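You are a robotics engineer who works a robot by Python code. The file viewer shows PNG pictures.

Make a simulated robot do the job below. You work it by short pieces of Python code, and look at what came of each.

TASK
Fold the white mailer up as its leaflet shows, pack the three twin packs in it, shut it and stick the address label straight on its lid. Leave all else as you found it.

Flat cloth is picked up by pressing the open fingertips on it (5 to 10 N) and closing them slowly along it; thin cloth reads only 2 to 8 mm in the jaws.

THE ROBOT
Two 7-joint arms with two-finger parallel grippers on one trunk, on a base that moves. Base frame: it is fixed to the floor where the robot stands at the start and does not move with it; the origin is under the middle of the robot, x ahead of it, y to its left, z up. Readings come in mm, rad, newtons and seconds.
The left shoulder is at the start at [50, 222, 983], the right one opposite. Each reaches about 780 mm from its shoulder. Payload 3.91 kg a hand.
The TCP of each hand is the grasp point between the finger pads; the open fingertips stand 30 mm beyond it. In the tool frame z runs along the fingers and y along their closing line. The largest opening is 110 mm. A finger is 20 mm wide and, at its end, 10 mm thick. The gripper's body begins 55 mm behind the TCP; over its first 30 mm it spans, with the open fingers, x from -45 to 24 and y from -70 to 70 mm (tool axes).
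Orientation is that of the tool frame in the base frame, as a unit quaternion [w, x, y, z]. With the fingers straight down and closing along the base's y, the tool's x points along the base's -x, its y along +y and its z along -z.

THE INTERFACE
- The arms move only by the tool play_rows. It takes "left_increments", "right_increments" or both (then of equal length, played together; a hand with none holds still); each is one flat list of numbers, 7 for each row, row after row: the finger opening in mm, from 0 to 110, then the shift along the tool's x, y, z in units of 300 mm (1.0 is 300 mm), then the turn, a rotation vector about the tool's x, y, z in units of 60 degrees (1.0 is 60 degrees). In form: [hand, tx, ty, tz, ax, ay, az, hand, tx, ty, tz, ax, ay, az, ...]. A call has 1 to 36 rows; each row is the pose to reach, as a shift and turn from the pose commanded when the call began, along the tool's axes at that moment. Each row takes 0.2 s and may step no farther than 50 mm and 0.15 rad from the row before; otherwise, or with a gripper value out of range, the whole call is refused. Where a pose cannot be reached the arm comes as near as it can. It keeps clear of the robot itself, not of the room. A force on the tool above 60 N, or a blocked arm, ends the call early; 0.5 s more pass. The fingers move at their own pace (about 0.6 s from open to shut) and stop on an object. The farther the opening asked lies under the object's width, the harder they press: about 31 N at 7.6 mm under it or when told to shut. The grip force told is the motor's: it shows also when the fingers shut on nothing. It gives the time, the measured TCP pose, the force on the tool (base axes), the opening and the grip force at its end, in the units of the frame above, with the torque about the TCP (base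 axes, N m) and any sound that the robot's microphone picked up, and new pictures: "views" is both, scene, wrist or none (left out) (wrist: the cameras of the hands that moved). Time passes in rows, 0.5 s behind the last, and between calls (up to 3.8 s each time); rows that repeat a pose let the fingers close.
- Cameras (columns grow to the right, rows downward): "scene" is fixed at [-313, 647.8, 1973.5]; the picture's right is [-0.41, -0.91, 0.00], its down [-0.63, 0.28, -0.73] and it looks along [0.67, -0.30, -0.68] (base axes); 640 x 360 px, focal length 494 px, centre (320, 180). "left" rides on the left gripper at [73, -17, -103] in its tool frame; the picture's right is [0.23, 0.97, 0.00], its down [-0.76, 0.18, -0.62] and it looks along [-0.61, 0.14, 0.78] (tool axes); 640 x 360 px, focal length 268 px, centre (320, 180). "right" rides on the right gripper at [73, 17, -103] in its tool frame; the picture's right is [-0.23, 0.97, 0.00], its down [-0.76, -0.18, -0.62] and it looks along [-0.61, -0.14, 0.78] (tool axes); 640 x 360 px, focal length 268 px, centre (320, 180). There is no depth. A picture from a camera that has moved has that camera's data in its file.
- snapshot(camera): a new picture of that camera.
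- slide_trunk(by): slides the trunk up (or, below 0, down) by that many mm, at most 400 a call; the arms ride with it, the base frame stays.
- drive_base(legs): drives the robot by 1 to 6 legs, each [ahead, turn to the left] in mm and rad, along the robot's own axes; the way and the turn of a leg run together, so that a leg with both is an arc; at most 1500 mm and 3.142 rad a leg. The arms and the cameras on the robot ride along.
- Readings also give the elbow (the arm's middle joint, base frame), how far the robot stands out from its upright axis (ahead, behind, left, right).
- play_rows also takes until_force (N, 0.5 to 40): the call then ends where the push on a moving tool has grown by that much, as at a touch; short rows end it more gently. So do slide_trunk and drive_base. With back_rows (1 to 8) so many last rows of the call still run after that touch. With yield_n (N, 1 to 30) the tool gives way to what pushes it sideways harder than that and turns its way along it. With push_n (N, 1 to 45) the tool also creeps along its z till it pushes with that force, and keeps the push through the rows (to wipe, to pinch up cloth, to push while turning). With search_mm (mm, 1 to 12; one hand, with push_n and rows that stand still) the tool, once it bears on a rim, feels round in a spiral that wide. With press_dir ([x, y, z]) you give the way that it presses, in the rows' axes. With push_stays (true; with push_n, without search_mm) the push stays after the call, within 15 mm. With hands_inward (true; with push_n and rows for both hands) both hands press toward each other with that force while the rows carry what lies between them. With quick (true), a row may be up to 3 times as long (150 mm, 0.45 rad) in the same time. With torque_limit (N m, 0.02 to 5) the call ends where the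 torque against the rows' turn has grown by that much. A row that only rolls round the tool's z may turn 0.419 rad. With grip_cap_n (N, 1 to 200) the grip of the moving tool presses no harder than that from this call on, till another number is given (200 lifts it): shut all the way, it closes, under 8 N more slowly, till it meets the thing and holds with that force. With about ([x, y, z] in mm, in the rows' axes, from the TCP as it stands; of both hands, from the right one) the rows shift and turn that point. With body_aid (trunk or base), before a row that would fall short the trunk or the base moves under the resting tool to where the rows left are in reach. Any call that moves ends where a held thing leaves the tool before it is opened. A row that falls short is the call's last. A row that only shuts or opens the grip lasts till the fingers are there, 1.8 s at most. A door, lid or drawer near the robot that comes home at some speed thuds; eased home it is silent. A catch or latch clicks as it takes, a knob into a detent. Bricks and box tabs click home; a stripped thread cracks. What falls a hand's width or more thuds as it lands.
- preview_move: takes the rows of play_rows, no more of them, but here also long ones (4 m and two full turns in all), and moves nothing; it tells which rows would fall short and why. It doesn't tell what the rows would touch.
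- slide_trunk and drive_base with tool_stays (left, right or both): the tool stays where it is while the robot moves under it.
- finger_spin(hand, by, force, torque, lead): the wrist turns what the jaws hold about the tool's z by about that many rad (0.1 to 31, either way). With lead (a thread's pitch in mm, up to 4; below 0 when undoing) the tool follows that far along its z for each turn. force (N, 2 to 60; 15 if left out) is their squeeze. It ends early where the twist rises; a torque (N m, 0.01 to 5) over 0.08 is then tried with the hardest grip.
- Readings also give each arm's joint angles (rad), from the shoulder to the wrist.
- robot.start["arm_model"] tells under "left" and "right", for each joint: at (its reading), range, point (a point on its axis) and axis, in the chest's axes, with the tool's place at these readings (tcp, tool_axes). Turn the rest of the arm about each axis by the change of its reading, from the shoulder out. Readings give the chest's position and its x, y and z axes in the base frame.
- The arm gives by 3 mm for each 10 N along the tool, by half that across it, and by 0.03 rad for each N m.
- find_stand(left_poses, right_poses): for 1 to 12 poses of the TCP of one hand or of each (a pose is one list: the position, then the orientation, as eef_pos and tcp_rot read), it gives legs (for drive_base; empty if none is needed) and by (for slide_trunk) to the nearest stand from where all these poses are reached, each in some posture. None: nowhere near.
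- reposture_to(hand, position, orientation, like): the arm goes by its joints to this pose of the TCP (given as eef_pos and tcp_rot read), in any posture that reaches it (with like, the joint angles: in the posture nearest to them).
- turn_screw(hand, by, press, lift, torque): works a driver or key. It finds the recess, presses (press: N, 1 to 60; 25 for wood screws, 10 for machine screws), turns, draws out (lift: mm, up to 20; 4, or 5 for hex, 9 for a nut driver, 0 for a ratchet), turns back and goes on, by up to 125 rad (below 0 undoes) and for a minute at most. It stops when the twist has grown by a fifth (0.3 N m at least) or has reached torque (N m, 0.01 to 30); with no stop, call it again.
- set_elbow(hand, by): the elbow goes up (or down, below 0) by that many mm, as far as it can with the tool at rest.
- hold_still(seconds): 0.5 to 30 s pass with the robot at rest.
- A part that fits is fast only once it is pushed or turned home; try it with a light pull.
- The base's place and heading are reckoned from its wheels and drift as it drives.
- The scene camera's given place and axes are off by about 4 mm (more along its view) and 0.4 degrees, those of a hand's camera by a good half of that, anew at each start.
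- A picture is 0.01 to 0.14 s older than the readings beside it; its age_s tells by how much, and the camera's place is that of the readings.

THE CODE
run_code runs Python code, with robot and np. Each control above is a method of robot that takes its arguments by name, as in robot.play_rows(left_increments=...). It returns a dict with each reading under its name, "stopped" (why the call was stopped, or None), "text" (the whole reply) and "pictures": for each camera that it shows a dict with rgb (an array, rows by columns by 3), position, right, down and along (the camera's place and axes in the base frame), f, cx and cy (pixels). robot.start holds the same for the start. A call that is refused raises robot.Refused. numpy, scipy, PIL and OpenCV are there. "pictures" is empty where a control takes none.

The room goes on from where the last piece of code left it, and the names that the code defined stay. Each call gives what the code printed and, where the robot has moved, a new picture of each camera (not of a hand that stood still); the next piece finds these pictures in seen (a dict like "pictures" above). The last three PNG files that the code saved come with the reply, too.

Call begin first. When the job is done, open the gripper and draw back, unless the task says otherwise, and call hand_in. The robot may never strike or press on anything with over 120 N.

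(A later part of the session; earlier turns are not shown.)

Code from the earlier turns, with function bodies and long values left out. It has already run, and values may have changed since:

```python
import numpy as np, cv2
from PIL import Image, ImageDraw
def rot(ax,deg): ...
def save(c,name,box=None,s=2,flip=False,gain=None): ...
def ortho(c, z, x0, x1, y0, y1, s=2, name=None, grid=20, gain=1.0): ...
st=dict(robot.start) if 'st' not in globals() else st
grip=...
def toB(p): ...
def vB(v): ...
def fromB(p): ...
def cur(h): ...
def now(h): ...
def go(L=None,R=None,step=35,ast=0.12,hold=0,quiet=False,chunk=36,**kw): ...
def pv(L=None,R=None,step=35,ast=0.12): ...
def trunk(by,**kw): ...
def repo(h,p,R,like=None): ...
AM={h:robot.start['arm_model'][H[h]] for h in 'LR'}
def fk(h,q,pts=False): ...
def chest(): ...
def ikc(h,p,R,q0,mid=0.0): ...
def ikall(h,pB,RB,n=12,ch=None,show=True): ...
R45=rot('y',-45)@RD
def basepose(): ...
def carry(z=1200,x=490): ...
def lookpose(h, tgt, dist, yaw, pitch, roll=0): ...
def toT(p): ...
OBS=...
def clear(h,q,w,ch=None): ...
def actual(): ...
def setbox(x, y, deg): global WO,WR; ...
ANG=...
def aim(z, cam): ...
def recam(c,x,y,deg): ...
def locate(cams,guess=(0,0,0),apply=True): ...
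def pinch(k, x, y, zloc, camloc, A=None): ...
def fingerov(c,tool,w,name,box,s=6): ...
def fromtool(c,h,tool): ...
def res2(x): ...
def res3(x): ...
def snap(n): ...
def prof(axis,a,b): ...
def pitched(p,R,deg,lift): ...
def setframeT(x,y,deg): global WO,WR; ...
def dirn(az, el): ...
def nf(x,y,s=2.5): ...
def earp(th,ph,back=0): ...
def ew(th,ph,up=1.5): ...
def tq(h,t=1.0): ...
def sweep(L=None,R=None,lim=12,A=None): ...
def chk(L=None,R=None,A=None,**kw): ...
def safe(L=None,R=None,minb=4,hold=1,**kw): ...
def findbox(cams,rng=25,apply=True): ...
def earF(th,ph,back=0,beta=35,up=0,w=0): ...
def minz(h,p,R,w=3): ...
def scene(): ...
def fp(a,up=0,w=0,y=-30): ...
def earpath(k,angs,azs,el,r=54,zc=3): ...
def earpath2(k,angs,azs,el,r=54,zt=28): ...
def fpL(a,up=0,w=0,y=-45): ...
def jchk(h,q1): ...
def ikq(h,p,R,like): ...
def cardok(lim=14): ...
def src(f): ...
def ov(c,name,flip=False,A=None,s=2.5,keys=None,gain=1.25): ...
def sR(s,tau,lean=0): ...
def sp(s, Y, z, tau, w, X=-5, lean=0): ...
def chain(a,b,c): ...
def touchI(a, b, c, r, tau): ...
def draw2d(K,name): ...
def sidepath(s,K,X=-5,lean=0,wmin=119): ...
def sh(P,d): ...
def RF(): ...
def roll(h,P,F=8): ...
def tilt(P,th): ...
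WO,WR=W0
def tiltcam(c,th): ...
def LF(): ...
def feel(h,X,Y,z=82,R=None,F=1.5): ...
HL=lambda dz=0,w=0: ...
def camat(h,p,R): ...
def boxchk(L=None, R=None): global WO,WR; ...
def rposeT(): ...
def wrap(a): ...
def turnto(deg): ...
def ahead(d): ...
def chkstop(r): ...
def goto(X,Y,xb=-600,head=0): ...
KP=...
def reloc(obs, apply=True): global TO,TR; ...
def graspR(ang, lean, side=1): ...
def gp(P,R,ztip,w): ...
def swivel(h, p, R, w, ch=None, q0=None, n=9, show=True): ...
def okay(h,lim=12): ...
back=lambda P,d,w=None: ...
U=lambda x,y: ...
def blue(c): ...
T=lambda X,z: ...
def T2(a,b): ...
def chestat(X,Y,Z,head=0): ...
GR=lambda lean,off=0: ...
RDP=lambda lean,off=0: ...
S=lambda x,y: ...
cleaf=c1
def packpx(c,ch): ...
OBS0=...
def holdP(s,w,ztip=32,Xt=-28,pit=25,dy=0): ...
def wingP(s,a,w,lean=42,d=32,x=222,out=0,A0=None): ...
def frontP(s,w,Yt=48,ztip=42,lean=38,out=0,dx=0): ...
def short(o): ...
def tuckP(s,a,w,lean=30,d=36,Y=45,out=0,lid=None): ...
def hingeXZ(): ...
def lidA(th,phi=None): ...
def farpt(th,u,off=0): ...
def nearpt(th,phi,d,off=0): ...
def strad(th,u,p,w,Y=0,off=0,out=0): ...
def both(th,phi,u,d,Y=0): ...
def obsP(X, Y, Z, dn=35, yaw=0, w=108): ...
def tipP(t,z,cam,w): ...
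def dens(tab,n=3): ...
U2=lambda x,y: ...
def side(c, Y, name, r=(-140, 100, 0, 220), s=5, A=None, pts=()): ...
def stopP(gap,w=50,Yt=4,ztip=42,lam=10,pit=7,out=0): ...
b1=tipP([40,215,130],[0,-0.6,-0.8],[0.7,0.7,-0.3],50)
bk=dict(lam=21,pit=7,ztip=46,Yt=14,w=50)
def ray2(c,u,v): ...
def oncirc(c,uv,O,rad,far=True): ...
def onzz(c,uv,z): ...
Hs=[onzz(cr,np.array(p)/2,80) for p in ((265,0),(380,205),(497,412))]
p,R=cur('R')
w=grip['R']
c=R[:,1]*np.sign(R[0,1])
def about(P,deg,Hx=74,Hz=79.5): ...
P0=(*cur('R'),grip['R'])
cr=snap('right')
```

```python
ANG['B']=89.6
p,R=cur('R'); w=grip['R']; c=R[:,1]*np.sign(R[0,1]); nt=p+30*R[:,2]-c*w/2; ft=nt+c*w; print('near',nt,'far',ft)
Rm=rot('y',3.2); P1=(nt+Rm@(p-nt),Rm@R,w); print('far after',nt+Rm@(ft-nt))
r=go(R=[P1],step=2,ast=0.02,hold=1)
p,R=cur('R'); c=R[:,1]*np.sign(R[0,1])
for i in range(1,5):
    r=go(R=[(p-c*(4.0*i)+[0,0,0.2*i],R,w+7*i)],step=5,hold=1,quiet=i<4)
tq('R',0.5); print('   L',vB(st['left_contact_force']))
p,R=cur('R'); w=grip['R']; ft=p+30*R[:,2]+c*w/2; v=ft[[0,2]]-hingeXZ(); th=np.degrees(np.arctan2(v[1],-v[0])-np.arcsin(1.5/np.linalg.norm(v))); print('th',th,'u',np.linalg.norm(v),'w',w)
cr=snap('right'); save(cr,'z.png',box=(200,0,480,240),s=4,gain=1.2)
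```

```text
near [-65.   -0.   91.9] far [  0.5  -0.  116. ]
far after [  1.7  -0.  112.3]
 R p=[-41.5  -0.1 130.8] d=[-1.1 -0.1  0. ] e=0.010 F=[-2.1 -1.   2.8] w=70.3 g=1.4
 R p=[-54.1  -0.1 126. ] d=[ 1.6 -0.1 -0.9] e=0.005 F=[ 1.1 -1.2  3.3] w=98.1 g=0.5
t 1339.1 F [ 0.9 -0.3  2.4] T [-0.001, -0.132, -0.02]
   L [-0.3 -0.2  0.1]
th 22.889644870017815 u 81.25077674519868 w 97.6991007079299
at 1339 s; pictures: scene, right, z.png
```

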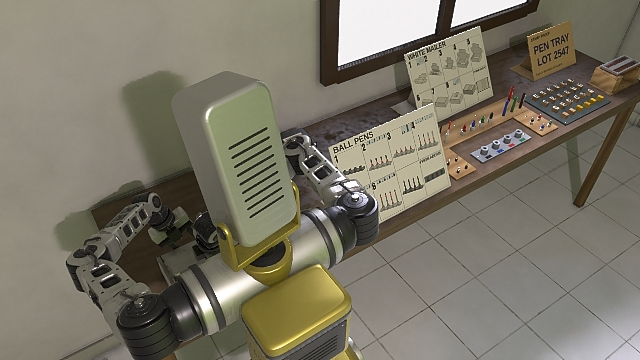

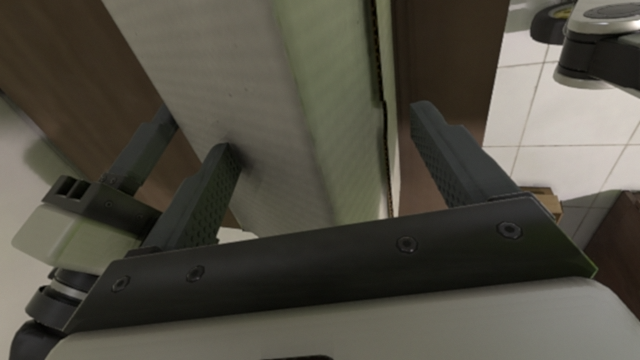

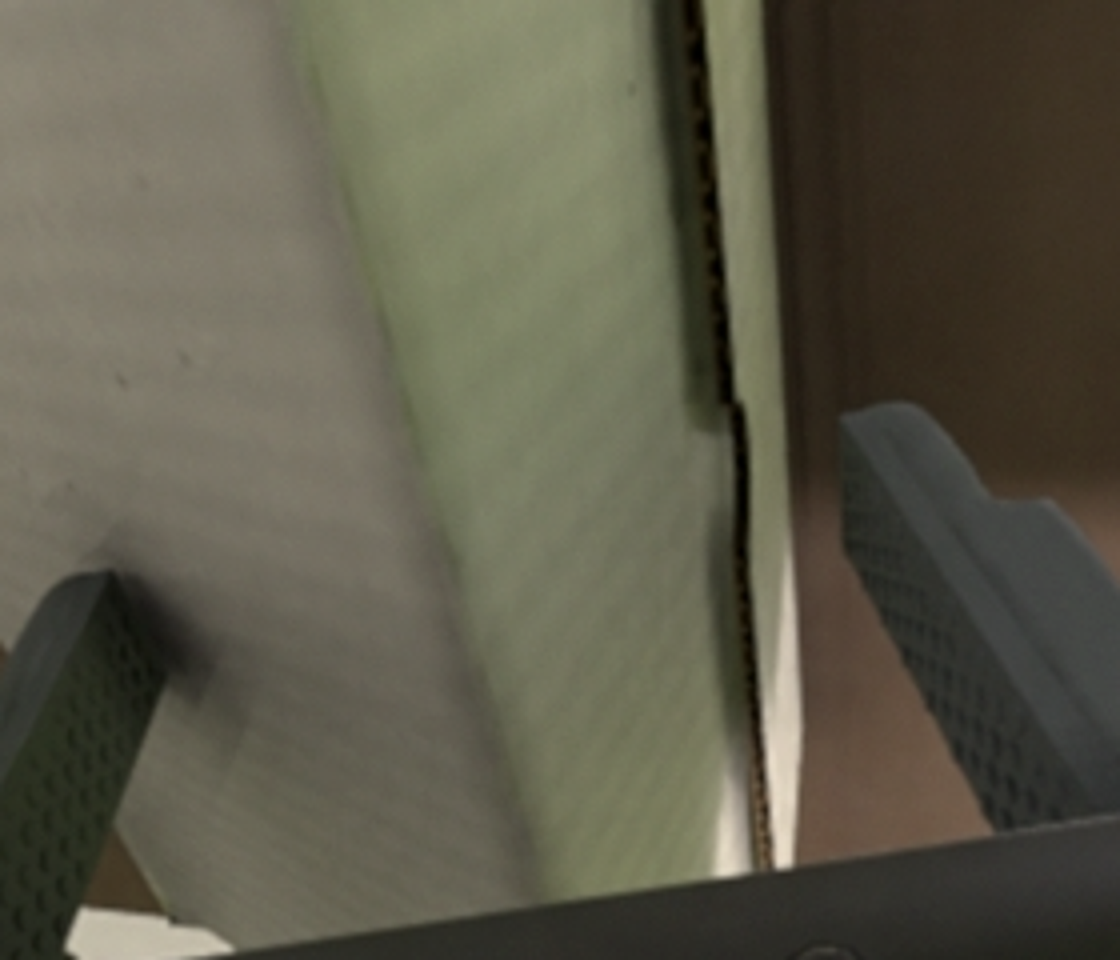

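```python
p0=np.degrees(np.arcsin(cur('R')[1][0,2])); print(p0)
w=grip['R']
r=go(R=[strad(th_,u_,p_,w) for th_,u_,p_ in dens([(22.9,81.3,p0),(15,82,11),(7,83,6)],4)],step=2.5,hold=2,until_force=6); tq('R',1); print('   L',vB(st['left_contact_force']))
cr=snap('right'); cl=snap('left'); ov(cr,'r.png',s=2,A=lidA(7,92),keys=['F','T','lid'])
```

```text
16.97053066095305
 R p=[-58.7   0.5 115.9] d=[1.2 0.5 0.1] e=0.011 F=[1.4 0.6 2.6] w=98.2 g=0.5
t 1342.5 F [2.4 0.2 2.1] T [0.009, -0.133, 0.05]
   L [-0.1 -0.5 -0.4]
at 1343 s; pictures: scene, right, r.png
```

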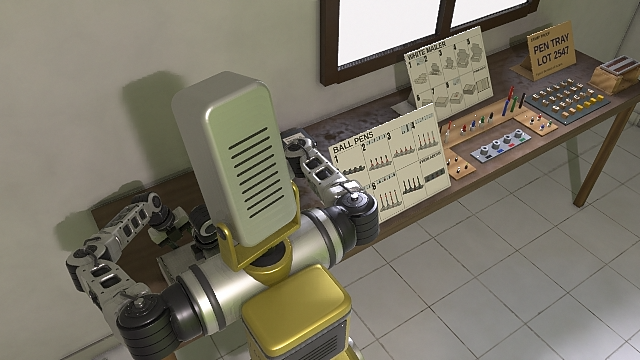

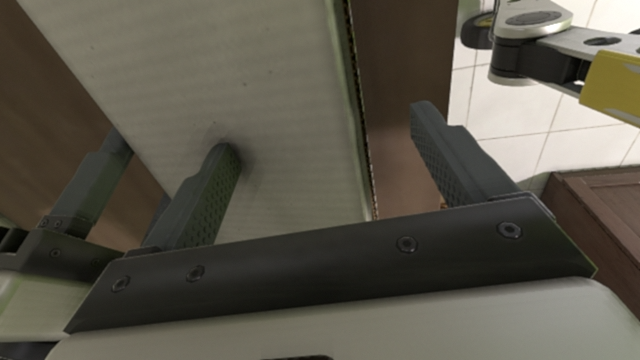

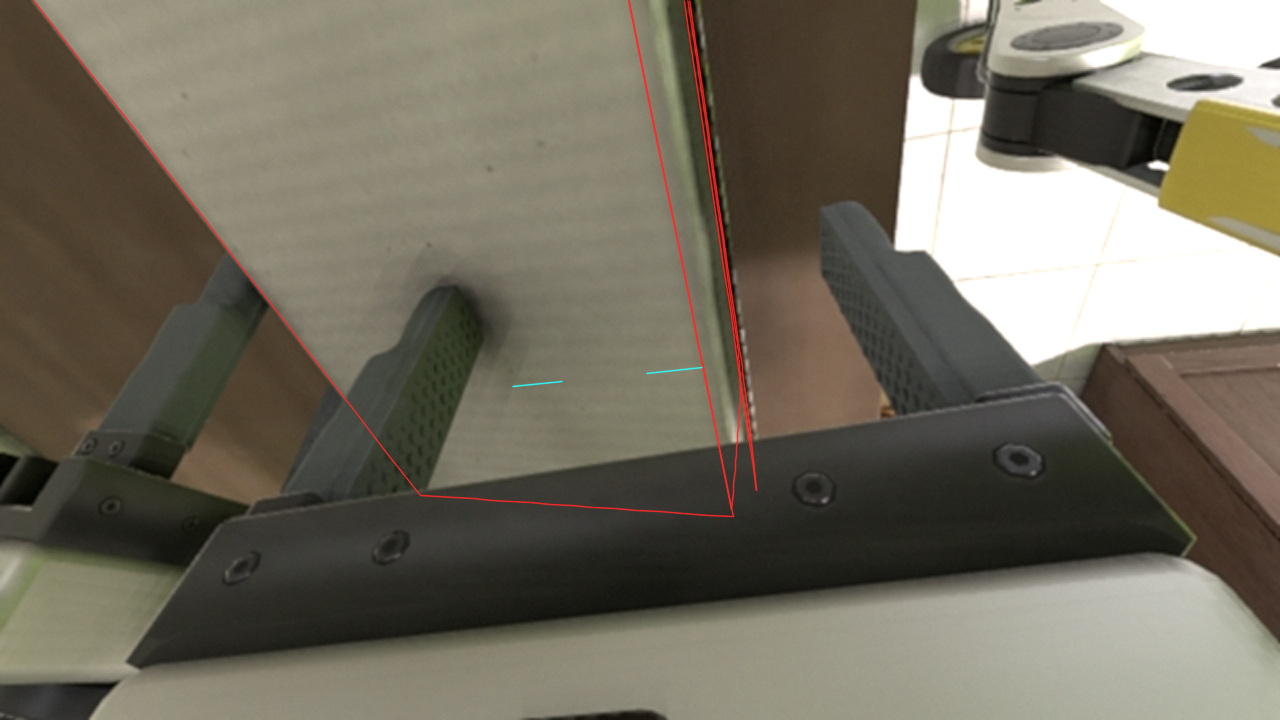

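```python
r=go(R=[strad(th_,83,5,w) for th_ in (5,3,1,-1,-3,-5)],step=1,until_force=5); print(r.get('heard'),r['text'][:300])
tq('R',1); p,R=now('R'); print('far tip',p+30*R[:,2]+R[:,1]*np.sign(R[0,1])*w/2)
cr=snap('right'); cl=snap('left'); ov(cr,'r.png',s=2,A=lidA(0,90),keys=['F','T','lid'])
```

```text
STOP stopped in row 16 (right hand): the force on the tool changed by as much as was asked; the commanded pose now 
 R p=[-58.9  -0.5 103.7] d=[0. 0. 0.] e=0.000 F=[-0.7  0.1  1.3] w=97.7 g=0.1
None clock: 1346.1
left_eef_pos: [839.4, 627.8, 853.2]
left_tcp_rot: [0.187, 0.979, 0.067, -0.042]
left_contact_force: [0.0, 0.0, -0.2]
left_ft_torque: [-0.03, -0.01, 0.0]
left_gripper_width: 50.5
left_grasp_force: 0.1
left_joint angles: [1.232, 0.237, -1.627, 0.965, 1.756, -1.134, -2.552]
left_elbow: [6
t 1347.1 F [0.1 0.6 1.3] T [0.012, -0.053, -0.01]
far tip [-7.4 -0.5 78.4]
at 1347 s; pictures: scene, right, r.png
```

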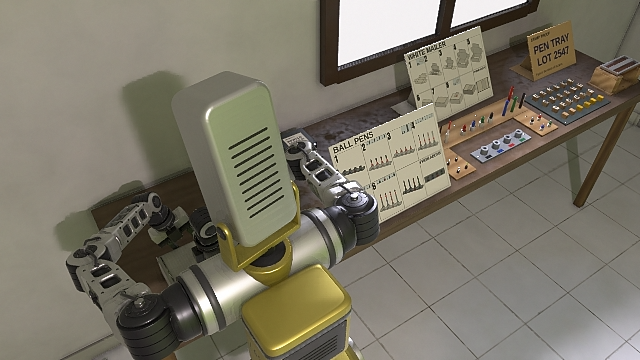

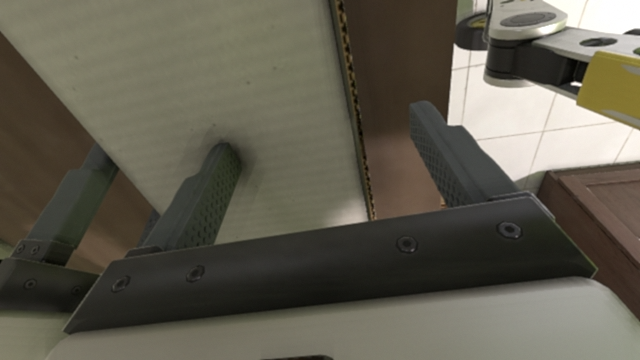

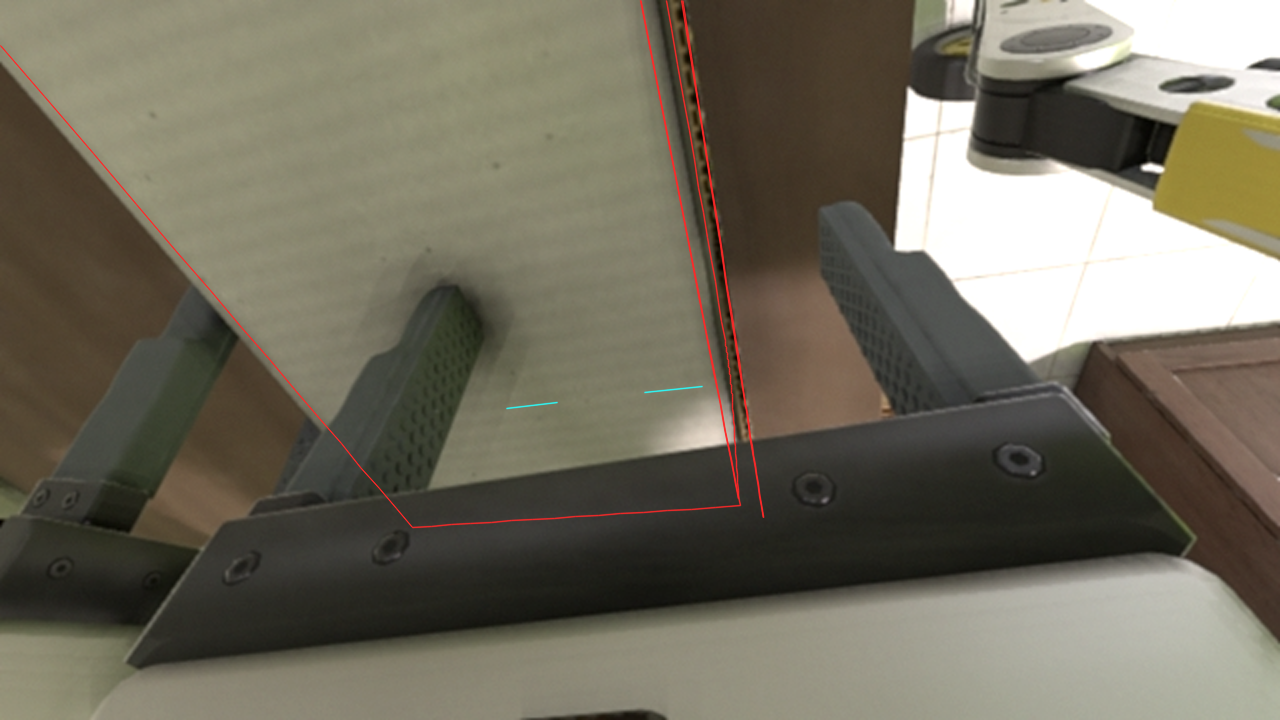

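```python
ANG.update(lidA(-1,90))
r=go(R=[sh((*cur('R'),w),[0,0,-1])],step=1,hold=2)
r=go(L=[stopP(25,**bk)],step=10)
OB=obsP(-20,335,120,dn=27)
r=safe(L=[sh(stopP(25,**bk),[10,130,25]),b1,OB],hold=2)
tq('R',3)
c0=snap('left'); side(c0,103,'sd0.png',r=(-110,110,20,140),A=ANG)
r=go(R=[sh((*cur('R'),w),[0,0,6])],step=1,hold=2); tq('R',0.5)
r=go(R=[sh((*cur('R'),w),[0,0,45])],step=6,hold=2); tq('R',2)
cl=snap('left'); side(cl,103,'sd.png',r=(-110,110,20,140),A=ANG)
```

```text
R p=[-59.1  -0.4 103.3] d=[-0.3  0.1  0.6] e=0.002 F=[-1.3 -1.2  2. ] w=97.2 g=0.1
 L p=[113.3  23.3  72.6] d=[ 1.1 -0.7 -0.1] e=0.002 F=[ 1.  -0.6  0.3] w=50.5 g=0.0
20 rows {'Lmg': (0.17, 3), 'LtableF': (37.0, 0)}
  q L [0.76, 1.03, -1.12, 1.45, 2.4, -1.11, -1.7]
  box: {}
 L p=[ -1.7 210.8 137.2] d=[ 0.9  0.5 -0.8] e=0.004 F=[-0.2  0.8  1. ] w=108.4 g=0.0
t 1356.3 F [ 0.5 -0.9  2.4] T [-0.029, -0.117, 0.0]
 R p=[-60.   -0.4 107.2] d=[-0.8  0.1 -1. ] e=0.001 F=[-0.1  0.9 -0.2] w=97.8 g=0.1
t 1358.5 F [ 0.5 -0.4  0.1] T [-0.015, -0.028, -0.03]
 R p=[-59.6  -0.2 153.8] d=[-0.3  0.2  0.4] e=0.001 F=[ 0.4  0.5 -0.7] w=97.8 g=0.1
t 1362.6 F [-0.2 -0.4  0.4] T [-0.015, 0.033, 0.04]
at 1363 s; pictures: scene, right, left, sd0.png, sd.png
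```

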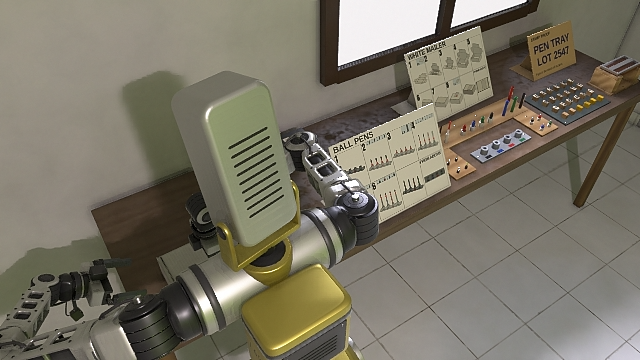

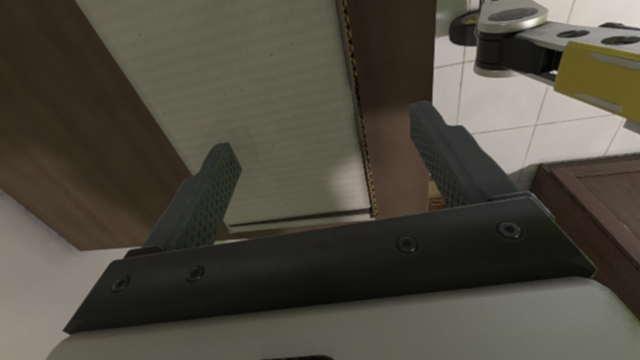

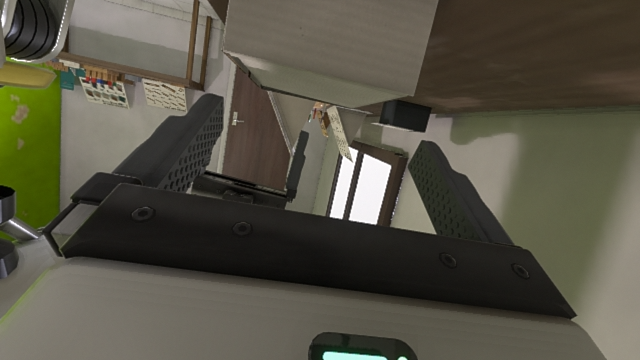

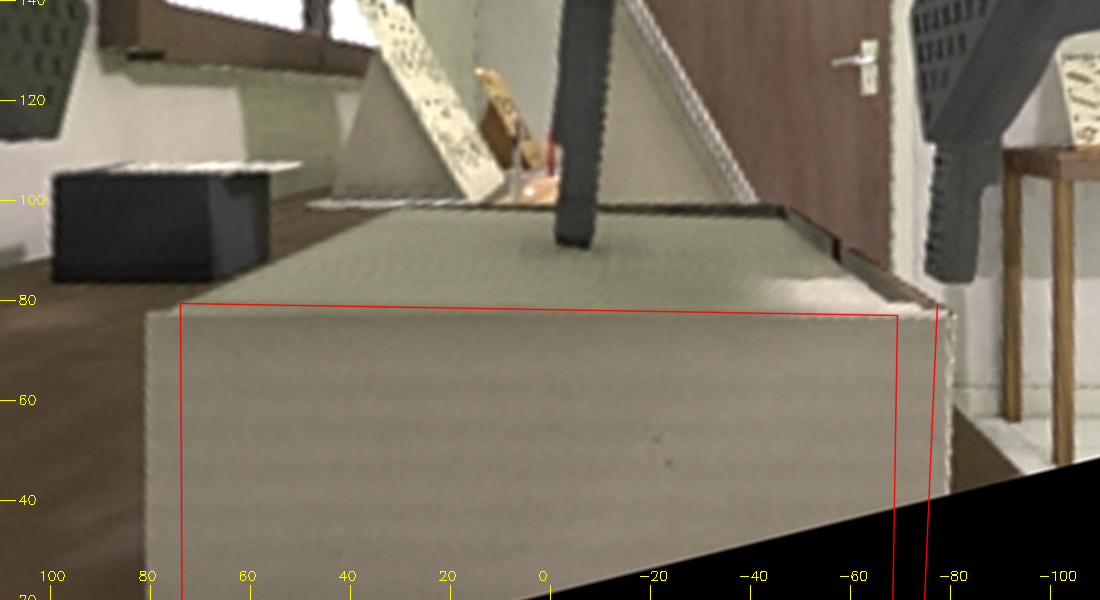

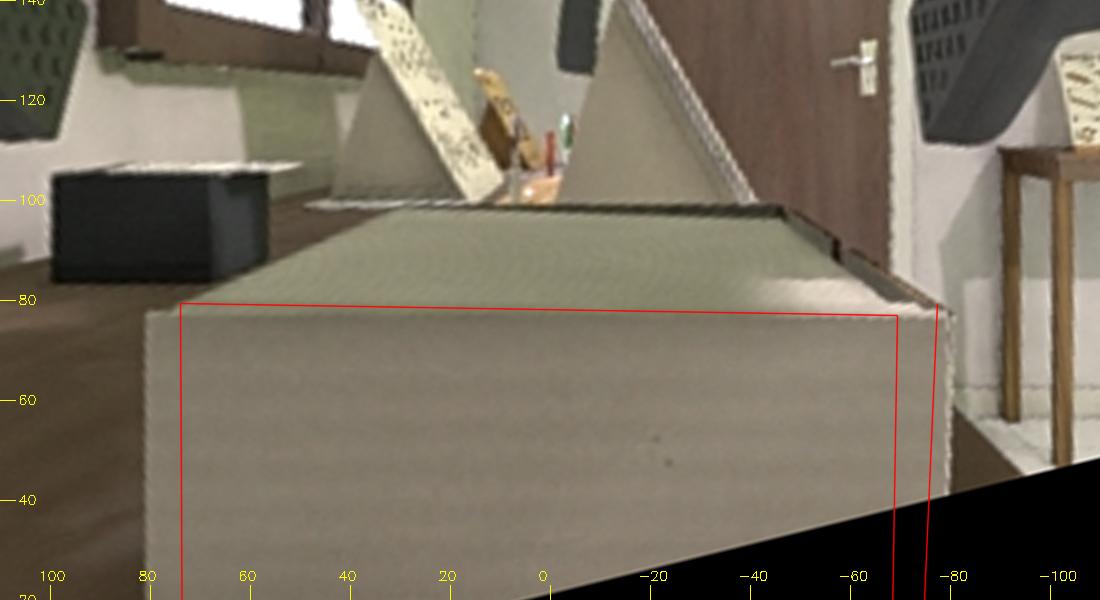

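```python
import os,glob
fs=sorted(glob.glob('*.png'),key=os.path.getmtime); print([(f,Image.open(f).size) for f in fs]); print(os.getcwd())
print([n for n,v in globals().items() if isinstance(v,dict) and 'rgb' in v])
print(KP); print({k:OBS[k] for k in ('disp','label','wall')}); print(OBS0)
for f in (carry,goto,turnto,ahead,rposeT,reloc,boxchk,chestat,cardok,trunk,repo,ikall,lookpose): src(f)
```

```text
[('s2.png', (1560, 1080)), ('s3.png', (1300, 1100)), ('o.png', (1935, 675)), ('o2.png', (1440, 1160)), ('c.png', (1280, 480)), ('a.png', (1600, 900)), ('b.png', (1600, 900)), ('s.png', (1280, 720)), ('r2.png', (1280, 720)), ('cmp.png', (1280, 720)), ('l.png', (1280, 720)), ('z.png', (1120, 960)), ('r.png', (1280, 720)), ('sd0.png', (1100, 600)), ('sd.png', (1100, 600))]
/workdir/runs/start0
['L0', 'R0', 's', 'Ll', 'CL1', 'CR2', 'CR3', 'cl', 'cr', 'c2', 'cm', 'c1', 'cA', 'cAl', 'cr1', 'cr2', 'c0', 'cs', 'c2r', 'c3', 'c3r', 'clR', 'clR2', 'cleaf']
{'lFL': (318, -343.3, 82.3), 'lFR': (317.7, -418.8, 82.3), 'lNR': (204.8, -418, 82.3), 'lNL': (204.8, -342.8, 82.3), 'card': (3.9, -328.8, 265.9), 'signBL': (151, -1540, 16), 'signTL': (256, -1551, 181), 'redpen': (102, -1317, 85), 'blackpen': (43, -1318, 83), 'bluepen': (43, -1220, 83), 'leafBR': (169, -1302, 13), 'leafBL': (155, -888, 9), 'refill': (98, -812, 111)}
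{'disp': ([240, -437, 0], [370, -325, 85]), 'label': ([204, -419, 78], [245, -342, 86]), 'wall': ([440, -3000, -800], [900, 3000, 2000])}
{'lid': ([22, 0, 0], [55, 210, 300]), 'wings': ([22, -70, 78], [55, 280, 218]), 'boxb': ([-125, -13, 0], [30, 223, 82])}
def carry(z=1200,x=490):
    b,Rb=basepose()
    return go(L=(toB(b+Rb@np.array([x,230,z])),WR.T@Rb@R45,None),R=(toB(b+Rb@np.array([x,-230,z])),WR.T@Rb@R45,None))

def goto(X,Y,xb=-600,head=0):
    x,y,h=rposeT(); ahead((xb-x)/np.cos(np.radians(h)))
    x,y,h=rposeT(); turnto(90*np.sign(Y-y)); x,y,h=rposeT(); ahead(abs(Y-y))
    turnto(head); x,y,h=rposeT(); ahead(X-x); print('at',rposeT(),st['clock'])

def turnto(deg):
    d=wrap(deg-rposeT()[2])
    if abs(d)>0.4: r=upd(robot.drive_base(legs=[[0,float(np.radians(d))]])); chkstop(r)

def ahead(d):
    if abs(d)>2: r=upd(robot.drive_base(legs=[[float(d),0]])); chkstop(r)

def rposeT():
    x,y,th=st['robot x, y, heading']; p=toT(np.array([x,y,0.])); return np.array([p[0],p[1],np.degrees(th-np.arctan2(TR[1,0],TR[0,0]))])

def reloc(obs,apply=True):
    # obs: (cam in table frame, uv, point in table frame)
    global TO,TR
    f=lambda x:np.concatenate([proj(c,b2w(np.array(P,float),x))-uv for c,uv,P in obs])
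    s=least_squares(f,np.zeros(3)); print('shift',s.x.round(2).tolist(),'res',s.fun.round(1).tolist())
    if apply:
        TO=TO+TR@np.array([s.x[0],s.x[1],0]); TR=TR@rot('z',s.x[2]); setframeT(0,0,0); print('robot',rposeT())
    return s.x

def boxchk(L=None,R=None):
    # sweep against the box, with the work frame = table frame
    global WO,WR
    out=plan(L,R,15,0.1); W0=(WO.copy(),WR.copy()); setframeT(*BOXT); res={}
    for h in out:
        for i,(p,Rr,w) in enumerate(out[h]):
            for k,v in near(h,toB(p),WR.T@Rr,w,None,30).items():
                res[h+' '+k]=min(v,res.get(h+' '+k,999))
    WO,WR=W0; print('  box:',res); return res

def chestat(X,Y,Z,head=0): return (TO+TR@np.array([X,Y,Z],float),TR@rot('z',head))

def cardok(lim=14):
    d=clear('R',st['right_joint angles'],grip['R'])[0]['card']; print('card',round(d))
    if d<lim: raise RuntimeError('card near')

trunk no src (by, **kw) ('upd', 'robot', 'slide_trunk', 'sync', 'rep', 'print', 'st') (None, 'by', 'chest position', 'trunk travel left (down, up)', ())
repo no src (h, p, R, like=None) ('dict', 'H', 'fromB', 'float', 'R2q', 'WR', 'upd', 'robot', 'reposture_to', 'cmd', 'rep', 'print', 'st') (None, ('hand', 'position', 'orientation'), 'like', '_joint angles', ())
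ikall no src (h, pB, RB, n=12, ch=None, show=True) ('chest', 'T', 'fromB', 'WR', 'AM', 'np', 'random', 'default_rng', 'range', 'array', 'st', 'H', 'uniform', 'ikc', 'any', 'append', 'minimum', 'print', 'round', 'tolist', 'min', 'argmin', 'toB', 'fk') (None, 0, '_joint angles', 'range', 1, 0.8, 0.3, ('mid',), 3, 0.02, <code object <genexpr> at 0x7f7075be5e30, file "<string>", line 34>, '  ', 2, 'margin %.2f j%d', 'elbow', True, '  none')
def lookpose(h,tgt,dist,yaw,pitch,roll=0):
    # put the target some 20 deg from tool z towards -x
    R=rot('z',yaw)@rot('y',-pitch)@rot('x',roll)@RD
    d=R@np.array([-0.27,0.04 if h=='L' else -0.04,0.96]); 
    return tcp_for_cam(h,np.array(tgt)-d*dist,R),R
at 1363 s; pictures: none, as the robot has not moved
```

```python
save(cleaf,'a.png',s=2.5)
```

```text
at 1363 s; pictures: a.png
```

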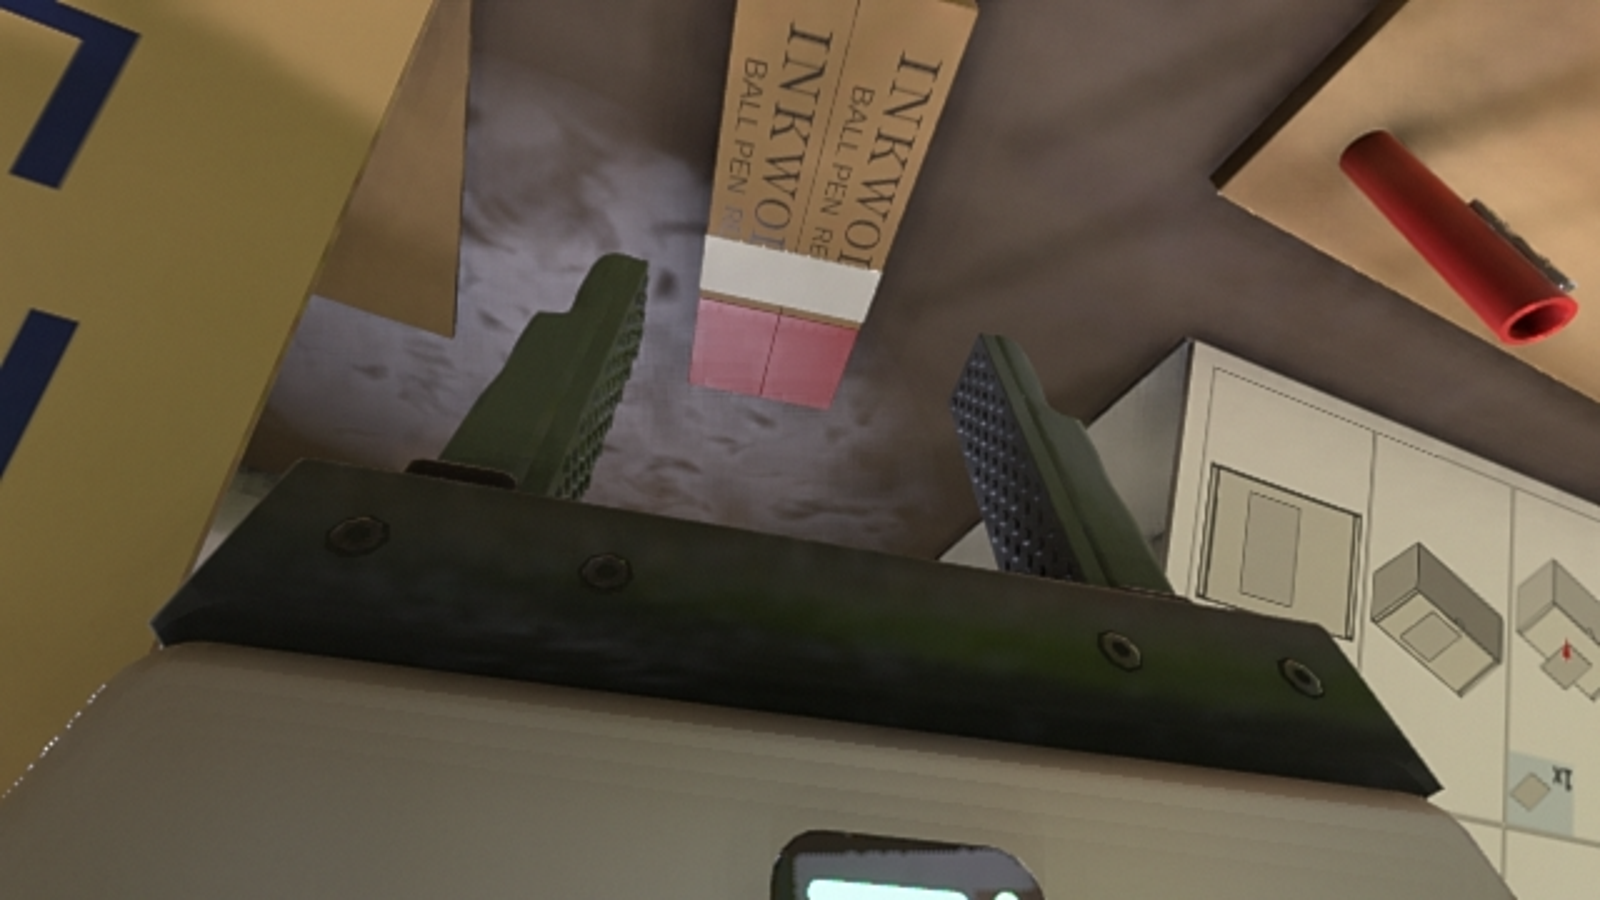

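```python
def topP(h,X,Y,Z,pit=25,w=108):
    # camera at (X,Y,Z), fingers pitched so that the ground below lies in the free part of the picture
    R=aim([-np.sin(np.radians(pit)),0,-np.cos(np.radians(pit))],[-1,0,0]) if pit<0 else aim([np.sin(np.radians(pit)),0,-np.cos(np.radians(pit))],[-1,0,0])
    return (np.array([X,Y,Z])-R@np.array([73,-17 if h=='L' else 17,-103.]),R,w)
TP=topP('R',-95,-10,385,pit=2); print(TP[0])
r=safe(R=[sh((*cur('R'),108),[20,0,70]),TP],L=[sh(OB,[-30,40,60])]*2,hold=2)
cr=snap('right'); ortho(cr,79,-110,110,-150,150,s=4,name='o.png',grid=20,gain=1.2); ov(cr,'r.png',s=2,flip=True,keys=['F','lid','Ml','Mr'])
```

```text
[-18.4 -27.  284.6]
17 rows {'Lmg': (0.31, 2), 'Rmg': (0.49, 7)}
  q L [0.73, 1.24, -1.02, 1.62, 2.46, -1.18, -1.65]
  q R [1.76, 0.34, -1.66, 1.74, 1.71, -1.51, 1.41]
  box: {}
 L p=[-34.1 250.7 198.3] d=[-0.8  0.4  0. ] e=0.003 F=[-0.4  0.8 -0.5] w=108.4 g=0.1
 R p=[-17.9 -26.4 283.9] d=[ 0.4  0.4 -0.5] e=0.002 F=[-0.8 -0.9 -0.3] w=107.6 g=0.1
at 1367 s; pictures: scene, right, left, o.png, r.png
```

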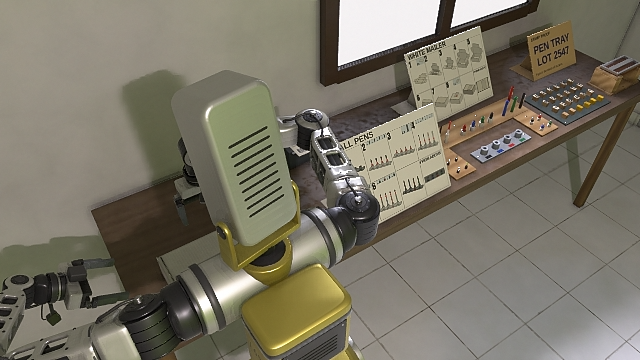

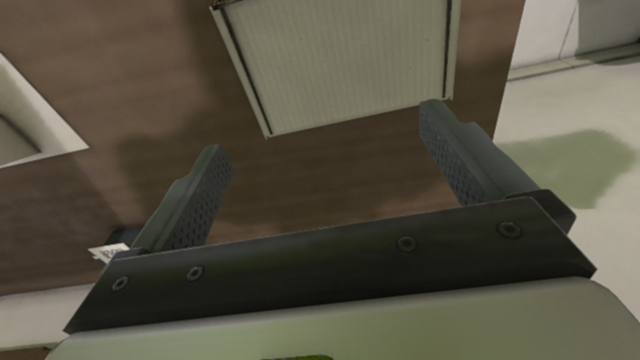

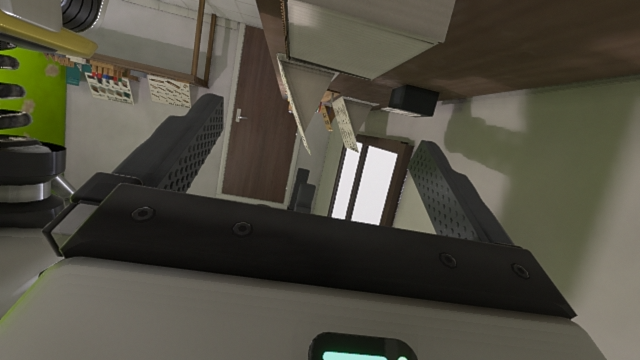

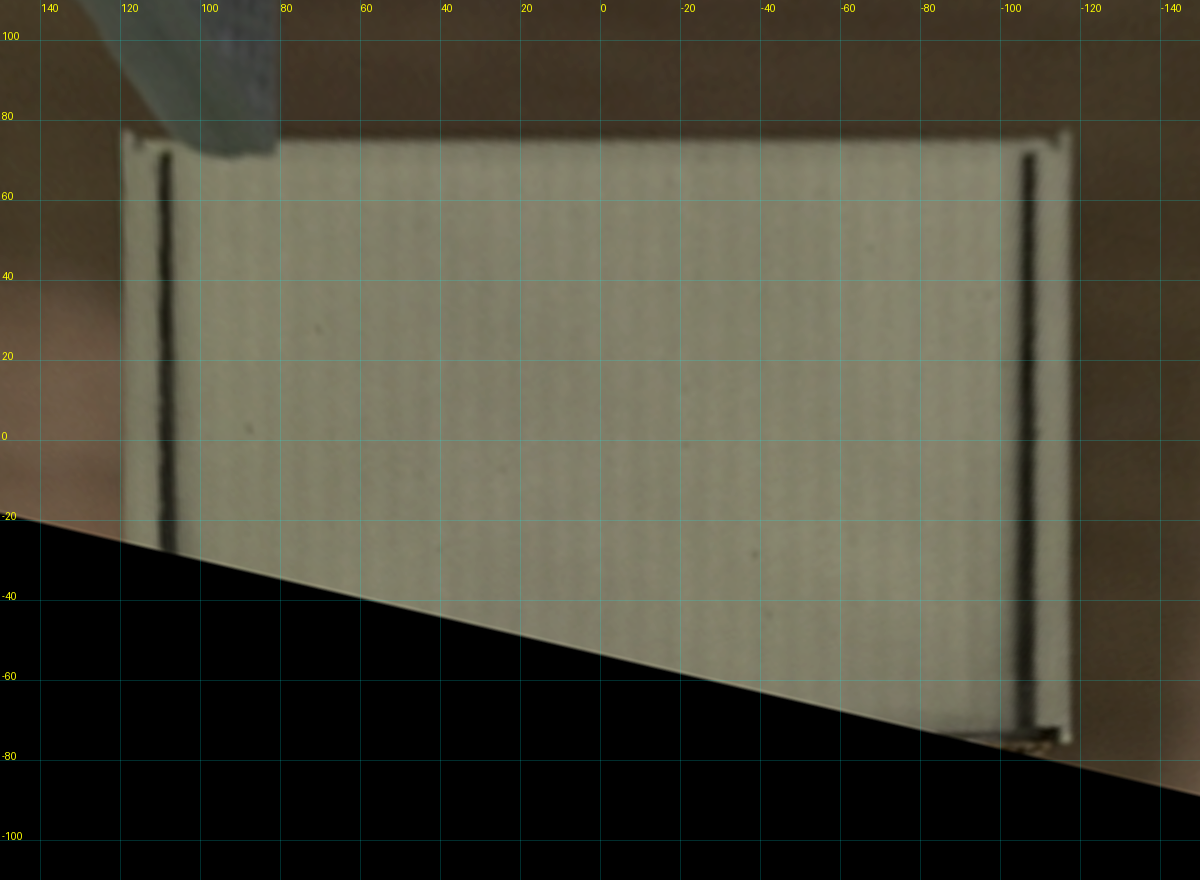

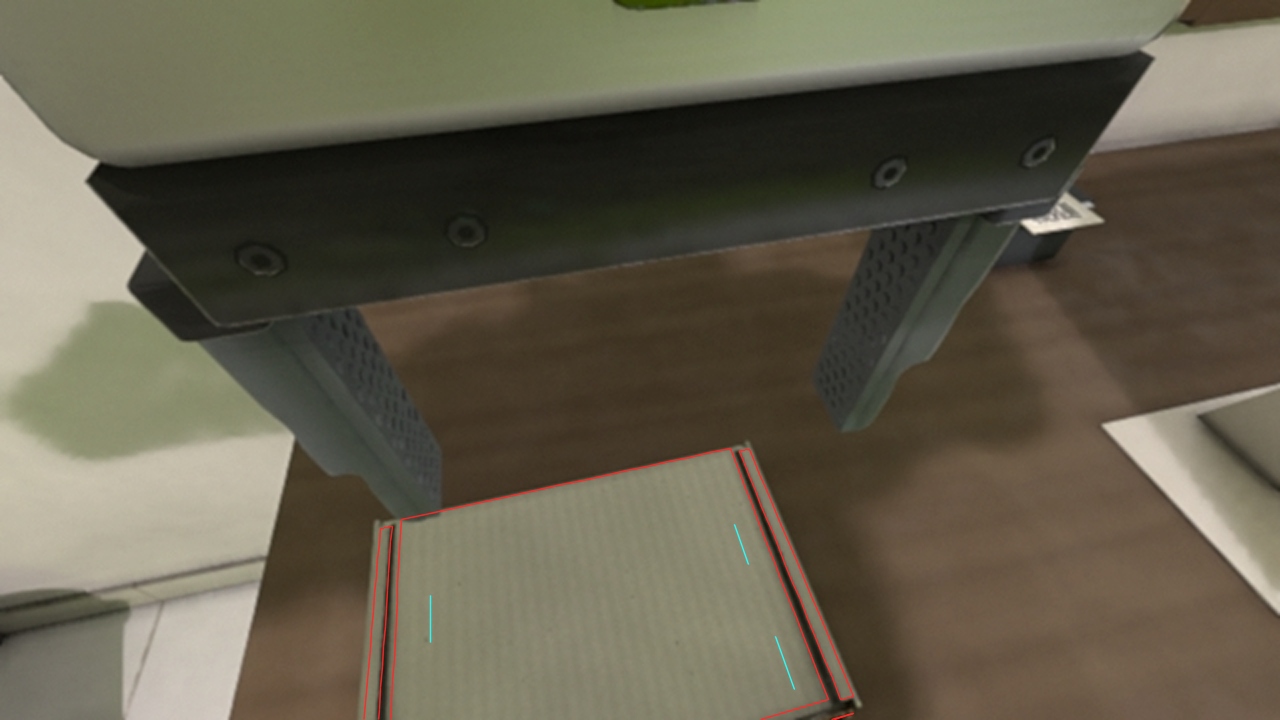

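```python
setbox(1,1,0); BOXT=(-25.4,105.0,1.0); setframeT(0,0,0)
OBS['boxb']=([-108,-15,0],[55,225,83]); print(rposeT(),toT(chest()[0]))
def labP(yaw,Xt=224,Yt=-378,z=82.3,w=24,out=0,cam=1):
    zz=rot('z',-yaw)@np.array([1.,0,0]); R=aim(zz,[0,cam,0])
    return (np.array([Xt,Yt,z])-(30+out)*zz,R,w)
def scan(h,P,ch,lim=90):
    p,R,w=P; cp,cR=ch; pc=cR.T@(fromB(p)-cp); Rc=cR.T@WR@R; m=AM[h]; lo,hi=m['range'][:,0],m['range'][:,1]
    rng=np.random.default_rng(1); sols=[]
    for i in range(14):
        q,e,ea=ikc(h,pc,Rc,rng.uniform(lo+0.3,hi-0.3),mid=0.004)
        if e<2 and ea<0.02 and not any(np.abs(q-s_).max()<0.3 for s_ in sols): sols.append(q)
    for q in sols:
        o,_=clear(h,q,w,ch); el=toT(cp+cR@fk(h,q,True)[2][3])
        print('   el',el.round(),'mg %.2f'%np.minimum(q-lo,hi-q).min(),{k:round(float(v)) for k,v in o.items() if v<lim},np.round(q,2).tolist())
for st_ in [(-380,-380,430),(-400,-300,380),(-420,-200,350)]:
    for yaw in (20,35):
        print(st_,yaw); scan('L',labP(yaw),chestat(*st_))
```

```text
box in table frame [-25.4 105.    0. ] 1.0
[-454.3   83.6    2. ] [-454.6   85.2  435.2]
(-380, -380, 430) 20
   el [-145.  -97.  204.] mg 0.67 {'card': -24, 'tableF': 51, 'table': 12, 'disp': 13, 'label': 8, 'boxb': 85} [0.67, 0.27, -1.36, 1.16, -1.29, -0.7, 0.62]
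   el [ -95. -101.  255.] mg 0.66 {'card': -24, 'tableF': 51, 'table': 12, 'disp': 13, 'label': 8} [0.95, 0.26, -1.87, 1.16, -0.97, -0.96, 0.78]
   el [-256. -244.  154.] mg 0.11 {'card': -24, 'tableF': 51, 'table': 12, 'disp': 13, 'label': 8} [0.19, -0.29, -0.08, 1.16, -0.98, 0.24, -0.87]
   el [-223. -159.  152.] mg 0.44 {'card': -24, 'tableF': 51, 'table': 12, 'disp': 13, 'label': 8} [0.31, 0.04, -0.62, 1.16, -2.05, -0.27, 0.71]
   el [-224. -160.  151.] mg 0.43 {'card': -24, 'tableF': 51, 'table': 12, 'disp': 13, 'label': 8} [0.31, 0.03, -0.62, 1.16, 1.08, 0.26, -2.42]
   el [-251. -221.  149.] mg 0.20 {'card': -24, 'tableF': 51, 'table': 12, 'disp': 13, 'label': 8} [0.21, -0.2, -0.22, 1.16, 2.63, -0.18, 1.93]
(-380, -380, 430) 35
   el [-107.  -73.  251.] mg 0.76 {'card': 28, 'tableF': 51, 'table': 12, 'disp': 10, 'label': 8} [0.9, 0.36, -1.73, 1.11, -1.47, -0.67, 1.12]
   el [-234. -217.  154.] mg 0.20 {'card': 28, 'tableF': 51, 'table': 12, 'disp': 10, 'label': 8} [0.27, -0.2, -0.02, 1.11, -1.44, 0.53, -0.37]
   el [-149.  -77.  207.] mg 0.74 {'card': 28, 'tableF': 51, 'table': 12, 'disp': 10, 'label': 8, 'boxb': 79} [0.66, 0.34, -1.26, 1.11, -1.9, -0.43, 1.17]
   el [-183. -100.  177.] mg 0.65 {'card': 28, 'tableF': 51, 'table': 12, 'disp': 10, 'label': 8, 'boxb': 81} [0.49, 0.25, -0.89, 1.11, 0.61, 0.28, -1.64]
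   el [-221. -160.  152.] mg 0.42 {'card': 28, 'tableF': 51, 'table': 12, 'disp': 10, 'label': 8} [0.31, 0.02, -0.39, 1.11, 2.28, -0.32, 2.55]
(-400, -300, 380) 20
   el [-117.  -73.  193.] mg 0.49 {'card': -24, 'tableF': 51, 'table': 12, 'disp': 13, 'label': 8, 'boxb': 59} [0.89, 0.08, -1.58, 1.08, -0.94, -0.82, 0.5]
   el [-233. -163.  119.] mg 0.14 {'card': -24, 'tableF': 51, 'table': 12, 'disp': 13, 'label': 8} [0.36, -0.26, -0.44, 1.08, -2.0, -0.17, 0.37]
   el [-245. -190.  124.] mg 0.03 {'card': -24, 'tableF': 51, 'table': 12, 'disp': 13, 'label': 8} [0.32, -0.37, -0.25, 1.07, 0.18, 0.09, -2.01]
   el [-234. -166.  120.] mg 0.13 {'card': -24, 'tableF': 51, 'table': 12, 'disp': 13, 'label': 8} [0.35, -0.27, -0.41, 1.08, 1.08, 0.15, -2.74]
   el [-164.  -88.  147.] mg 0.43 {'card': -24, 'tableF': 51, 'table': 12, 'disp': 13, 'label': 8, 'boxb': 46} [0.64, 0.03, -1.12, 1.08, -1.24, -0.58, 0.31]
(-400, -300, 380) 35
   el [-114.  -41.  202.] mg 0.59 {'card': 28, 'tableF': 51, 'table': 12, 'disp': 10, 'label': 8, 'boxb': 56} [0.92, 0.19, -1.57, 1.08, -1.29, -0.54, 0.83]
   el [-220. -141.  119.] mg 0.21 {'card': 28, 'tableF': 51, 'table': 12, 'disp': 10, 'label': 8} [0.4, -0.19, -0.34, 1.08, -1.35, 0.23, -0.26]
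   el [-158.  -58.  153.] mg 0.53 {'card': 28, 'tableF': 51, 'table': 12, 'disp': 10, 'label': 8, 'boxb': 30} [0.67, 0.13, -1.08, 1.08, -1.68, -0.27, 0.78]
   el [-210. -119.  120.] mg 0.29 {'card': 28, 'tableF': 51, 'table': 12, 'disp': 10, 'label': 8, 'boxb': 84} [0.44, -0.11, -0.5, 1.08, -0.98, 0.14, -0.47]
   el [-210. -120.  120.] mg 0.29 {'card': 28, 'tableF': 51, 'table': 12, 'disp': 10, 'label': 8, 'boxb': 85} [0.43, -0.11, -0.5, 1.08, 2.15, -0.14, 2.68]
(-420, -200, 350) 20
   el [-149.  -90.  183.] mg 0.08 {'card': -24, 'tableF': 51, 'table': 12, 'disp': 13, 'label': 8, 'boxb': 66} [0.91, -0.32, -1.42, 0.59, -1.07, -0.68, 0.51]
   el [-135.  -90.  204.] mg 0.08 {'card': -24, 'tableF': 51, 'table': 12, 'disp': 13, 'label': 8, 'boxb': 79} [1.03, -0.32, -1.75, 0.59, -0.78, -0.77, 0.62]
   el [-173. -101.  163.] mg 0.03 {'card': -24, 'tableF': 51, 'table': 12, 'disp': 13, 'label': 8, 'boxb': 68} [0.77, -0.37, -0.97, 0.59, -1.5, -0.54, 0.44]
   el [-173. -101.  163.] mg 0.03 {'card': -24, 'tableF': 51, 'table': 12, 'disp': 13, 'label': 8, 'boxb': 69} [0.77, -0.37, -0.98, 0.59, 1.64, 0.54, -2.7]
(-420, -200, 350) 35
   el [-139.  -48.  175.] mg 0.23 {'card': 28, 'tableF': 51, 'table': 12, 'disp': 10, 'label': 8, 'boxb': 37} [0.91, -0.17, -1.34, 0.7, -1.45, -0.4, 0.8]
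   el [-118.  -47.  206.] mg 0.23 {'card': 28, 'tableF': 51, 'table': 12, 'disp': 10, 'label': 8, 'boxb': 61} [1.06, -0.17, -1.74, 0.7, -1.11, -0.55, 0.9]
   el [-161.  -62.  154.] mg 0.17 {'card': 28, 'tableF': 51, 'table': 12, 'disp': 10, 'label': 8, 'boxb': 34} [0.78, -0.23, -0.97, 0.7, -1.88, -0.26, 0.85]
   el [-190.  -93.  142.] mg 0.04 {'card': 28, 'tableF': 51, 'table': 12, 'disp': 10, 'label': 8, 'boxb': 62} [0.65, -0.37, -0.5, 0.7, -0.04, 0.14, -1.49]
   el [-179.  -79.  145.] mg 0.10 {'card': 28, 'tableF': 51, 'table': 12, 'disp': 10, 'label': 8, 'boxb': 48} [0.69, -0.3, -0.69, 0.7, 0.65, 0.16, -1.98]
   el [-193.  -94.  140.] mg 0.03 {'card': 31, 'tableF': 52, 'table': 13, 'disp': 11, 'label': 7, 'boxb': 63} [0.64, -0.37, -0.46, 0.72, 2.83, -0.13, 1.88]
at 1367 s; pictures: none, as the robot has not moved
```

```python
def carryP(z=1230,x=450,wl=None,wr=None):
    b,Rb=basepose()
    return (toB(b+Rb@np.array([x,230,z])),WR.T@Rb@R45,wl or grip['L']),(toB(b+Rb@np.array([x,-230,z])),WR.T@Rb@R45,wr or grip['R'])
CL,CR=carryP(); print(CL,CR)
o=chk(L=[CL],R=[CR]); print(short(o)); pv(L=[CL],R=[CR])
```

```text
(array([-12.7, 329.4, 450. ]), array([[-0.7, -0. ,  0.7],
       [-0. ,  1. ,  0. ],
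       [-0.7,  0. , -0.7]]), 108.0) (array([   3.6, -130.3,  450. ]), array([[-0.7, -0. ,  0.7],
       [-0. ,  1. ,  0. ],
       [-0.7,  0. , -0.7]]), 108.0)
14 rows {'Lmg': (0.22, 9), 'Rmg': (0.33, 13)}
  q L [1.7, 1.05, -1.13, 2.19, 1.23, -1.64, 1.06]
  q R [2.03, 1.09, -1.51, 2.18, 1.31, -1.47, 1.1]
  box: {}
{'Lik': (-0.0, 13), 'Lmg': (0.22, 9), 'Rik': (-0.0, 13), 'Rmg': (0.33, 13), 'box': {}}
14 rows: every row is in reach
at 1367 s; pictures: scene
```

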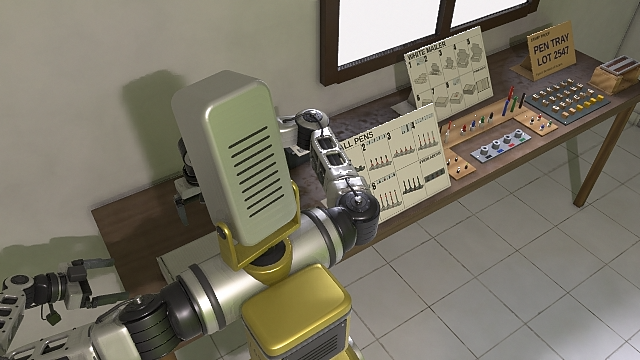

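```python
r=go(L=[CL],R=[CR],hold=1); actual()
print({k:st[k] for k in st if 'stands' in k or 'out' in k})
goto(-400,-340); actual()
```

```text
L p=[-11.6 330.2 450.7] d=[0.8 0.6 0.5] e=0.003 F=[0.  0.1 0. ] w=108.4 g=0.1
 R p=[   4.7 -129.3  449.8] d=[ 0.8  0.7 -0.1] e=0.005 F=[ 0.1  0.2 -0.4] w=107.6 g=0.0
L {} [1.719, 1.058, -1.154, 2.187, 1.243, -1.618, 1.059] elbow [-259.3  565.8  469.7]
R {} [1.866, 1.073, -1.328, 2.187, 1.274, -1.548, 1.082] elbow [-235.1 -380.8  486.5]
{'stands out': [479.0, 293.0, 540.0, 538.0], 'left hand out of reach, approached as far as the arm can': 'row 2 (row 2: joint 4 at its end (1 is at the shoulder); short by 6.0 mm and 0.0 rad)', "left joints allow a turn about the tool's z of": [4.014, -1.92], "right joints allow a turn about the tool's z of": [1.92, -4.014], 'right hand out of reach, approached as far as the arm can': 'row 5 (row 5: joint 4 at its end (1 is at the shoulder); short by 9.0 mm and 0.0 rad)'}
at [-398.5 -347.4   -2.1] 1384.3
L {} [1.714, 1.059, -1.152, 2.187, 1.241, -1.616, 1.056] elbow [-166.8  118.2  470.9]
R {} [1.864, 1.072, -1.326, 2.187, 1.274, -1.552, 1.084] elbow [-211.4 -830.4  487.8]
at 1384 s; pictures: scene, right, left
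```

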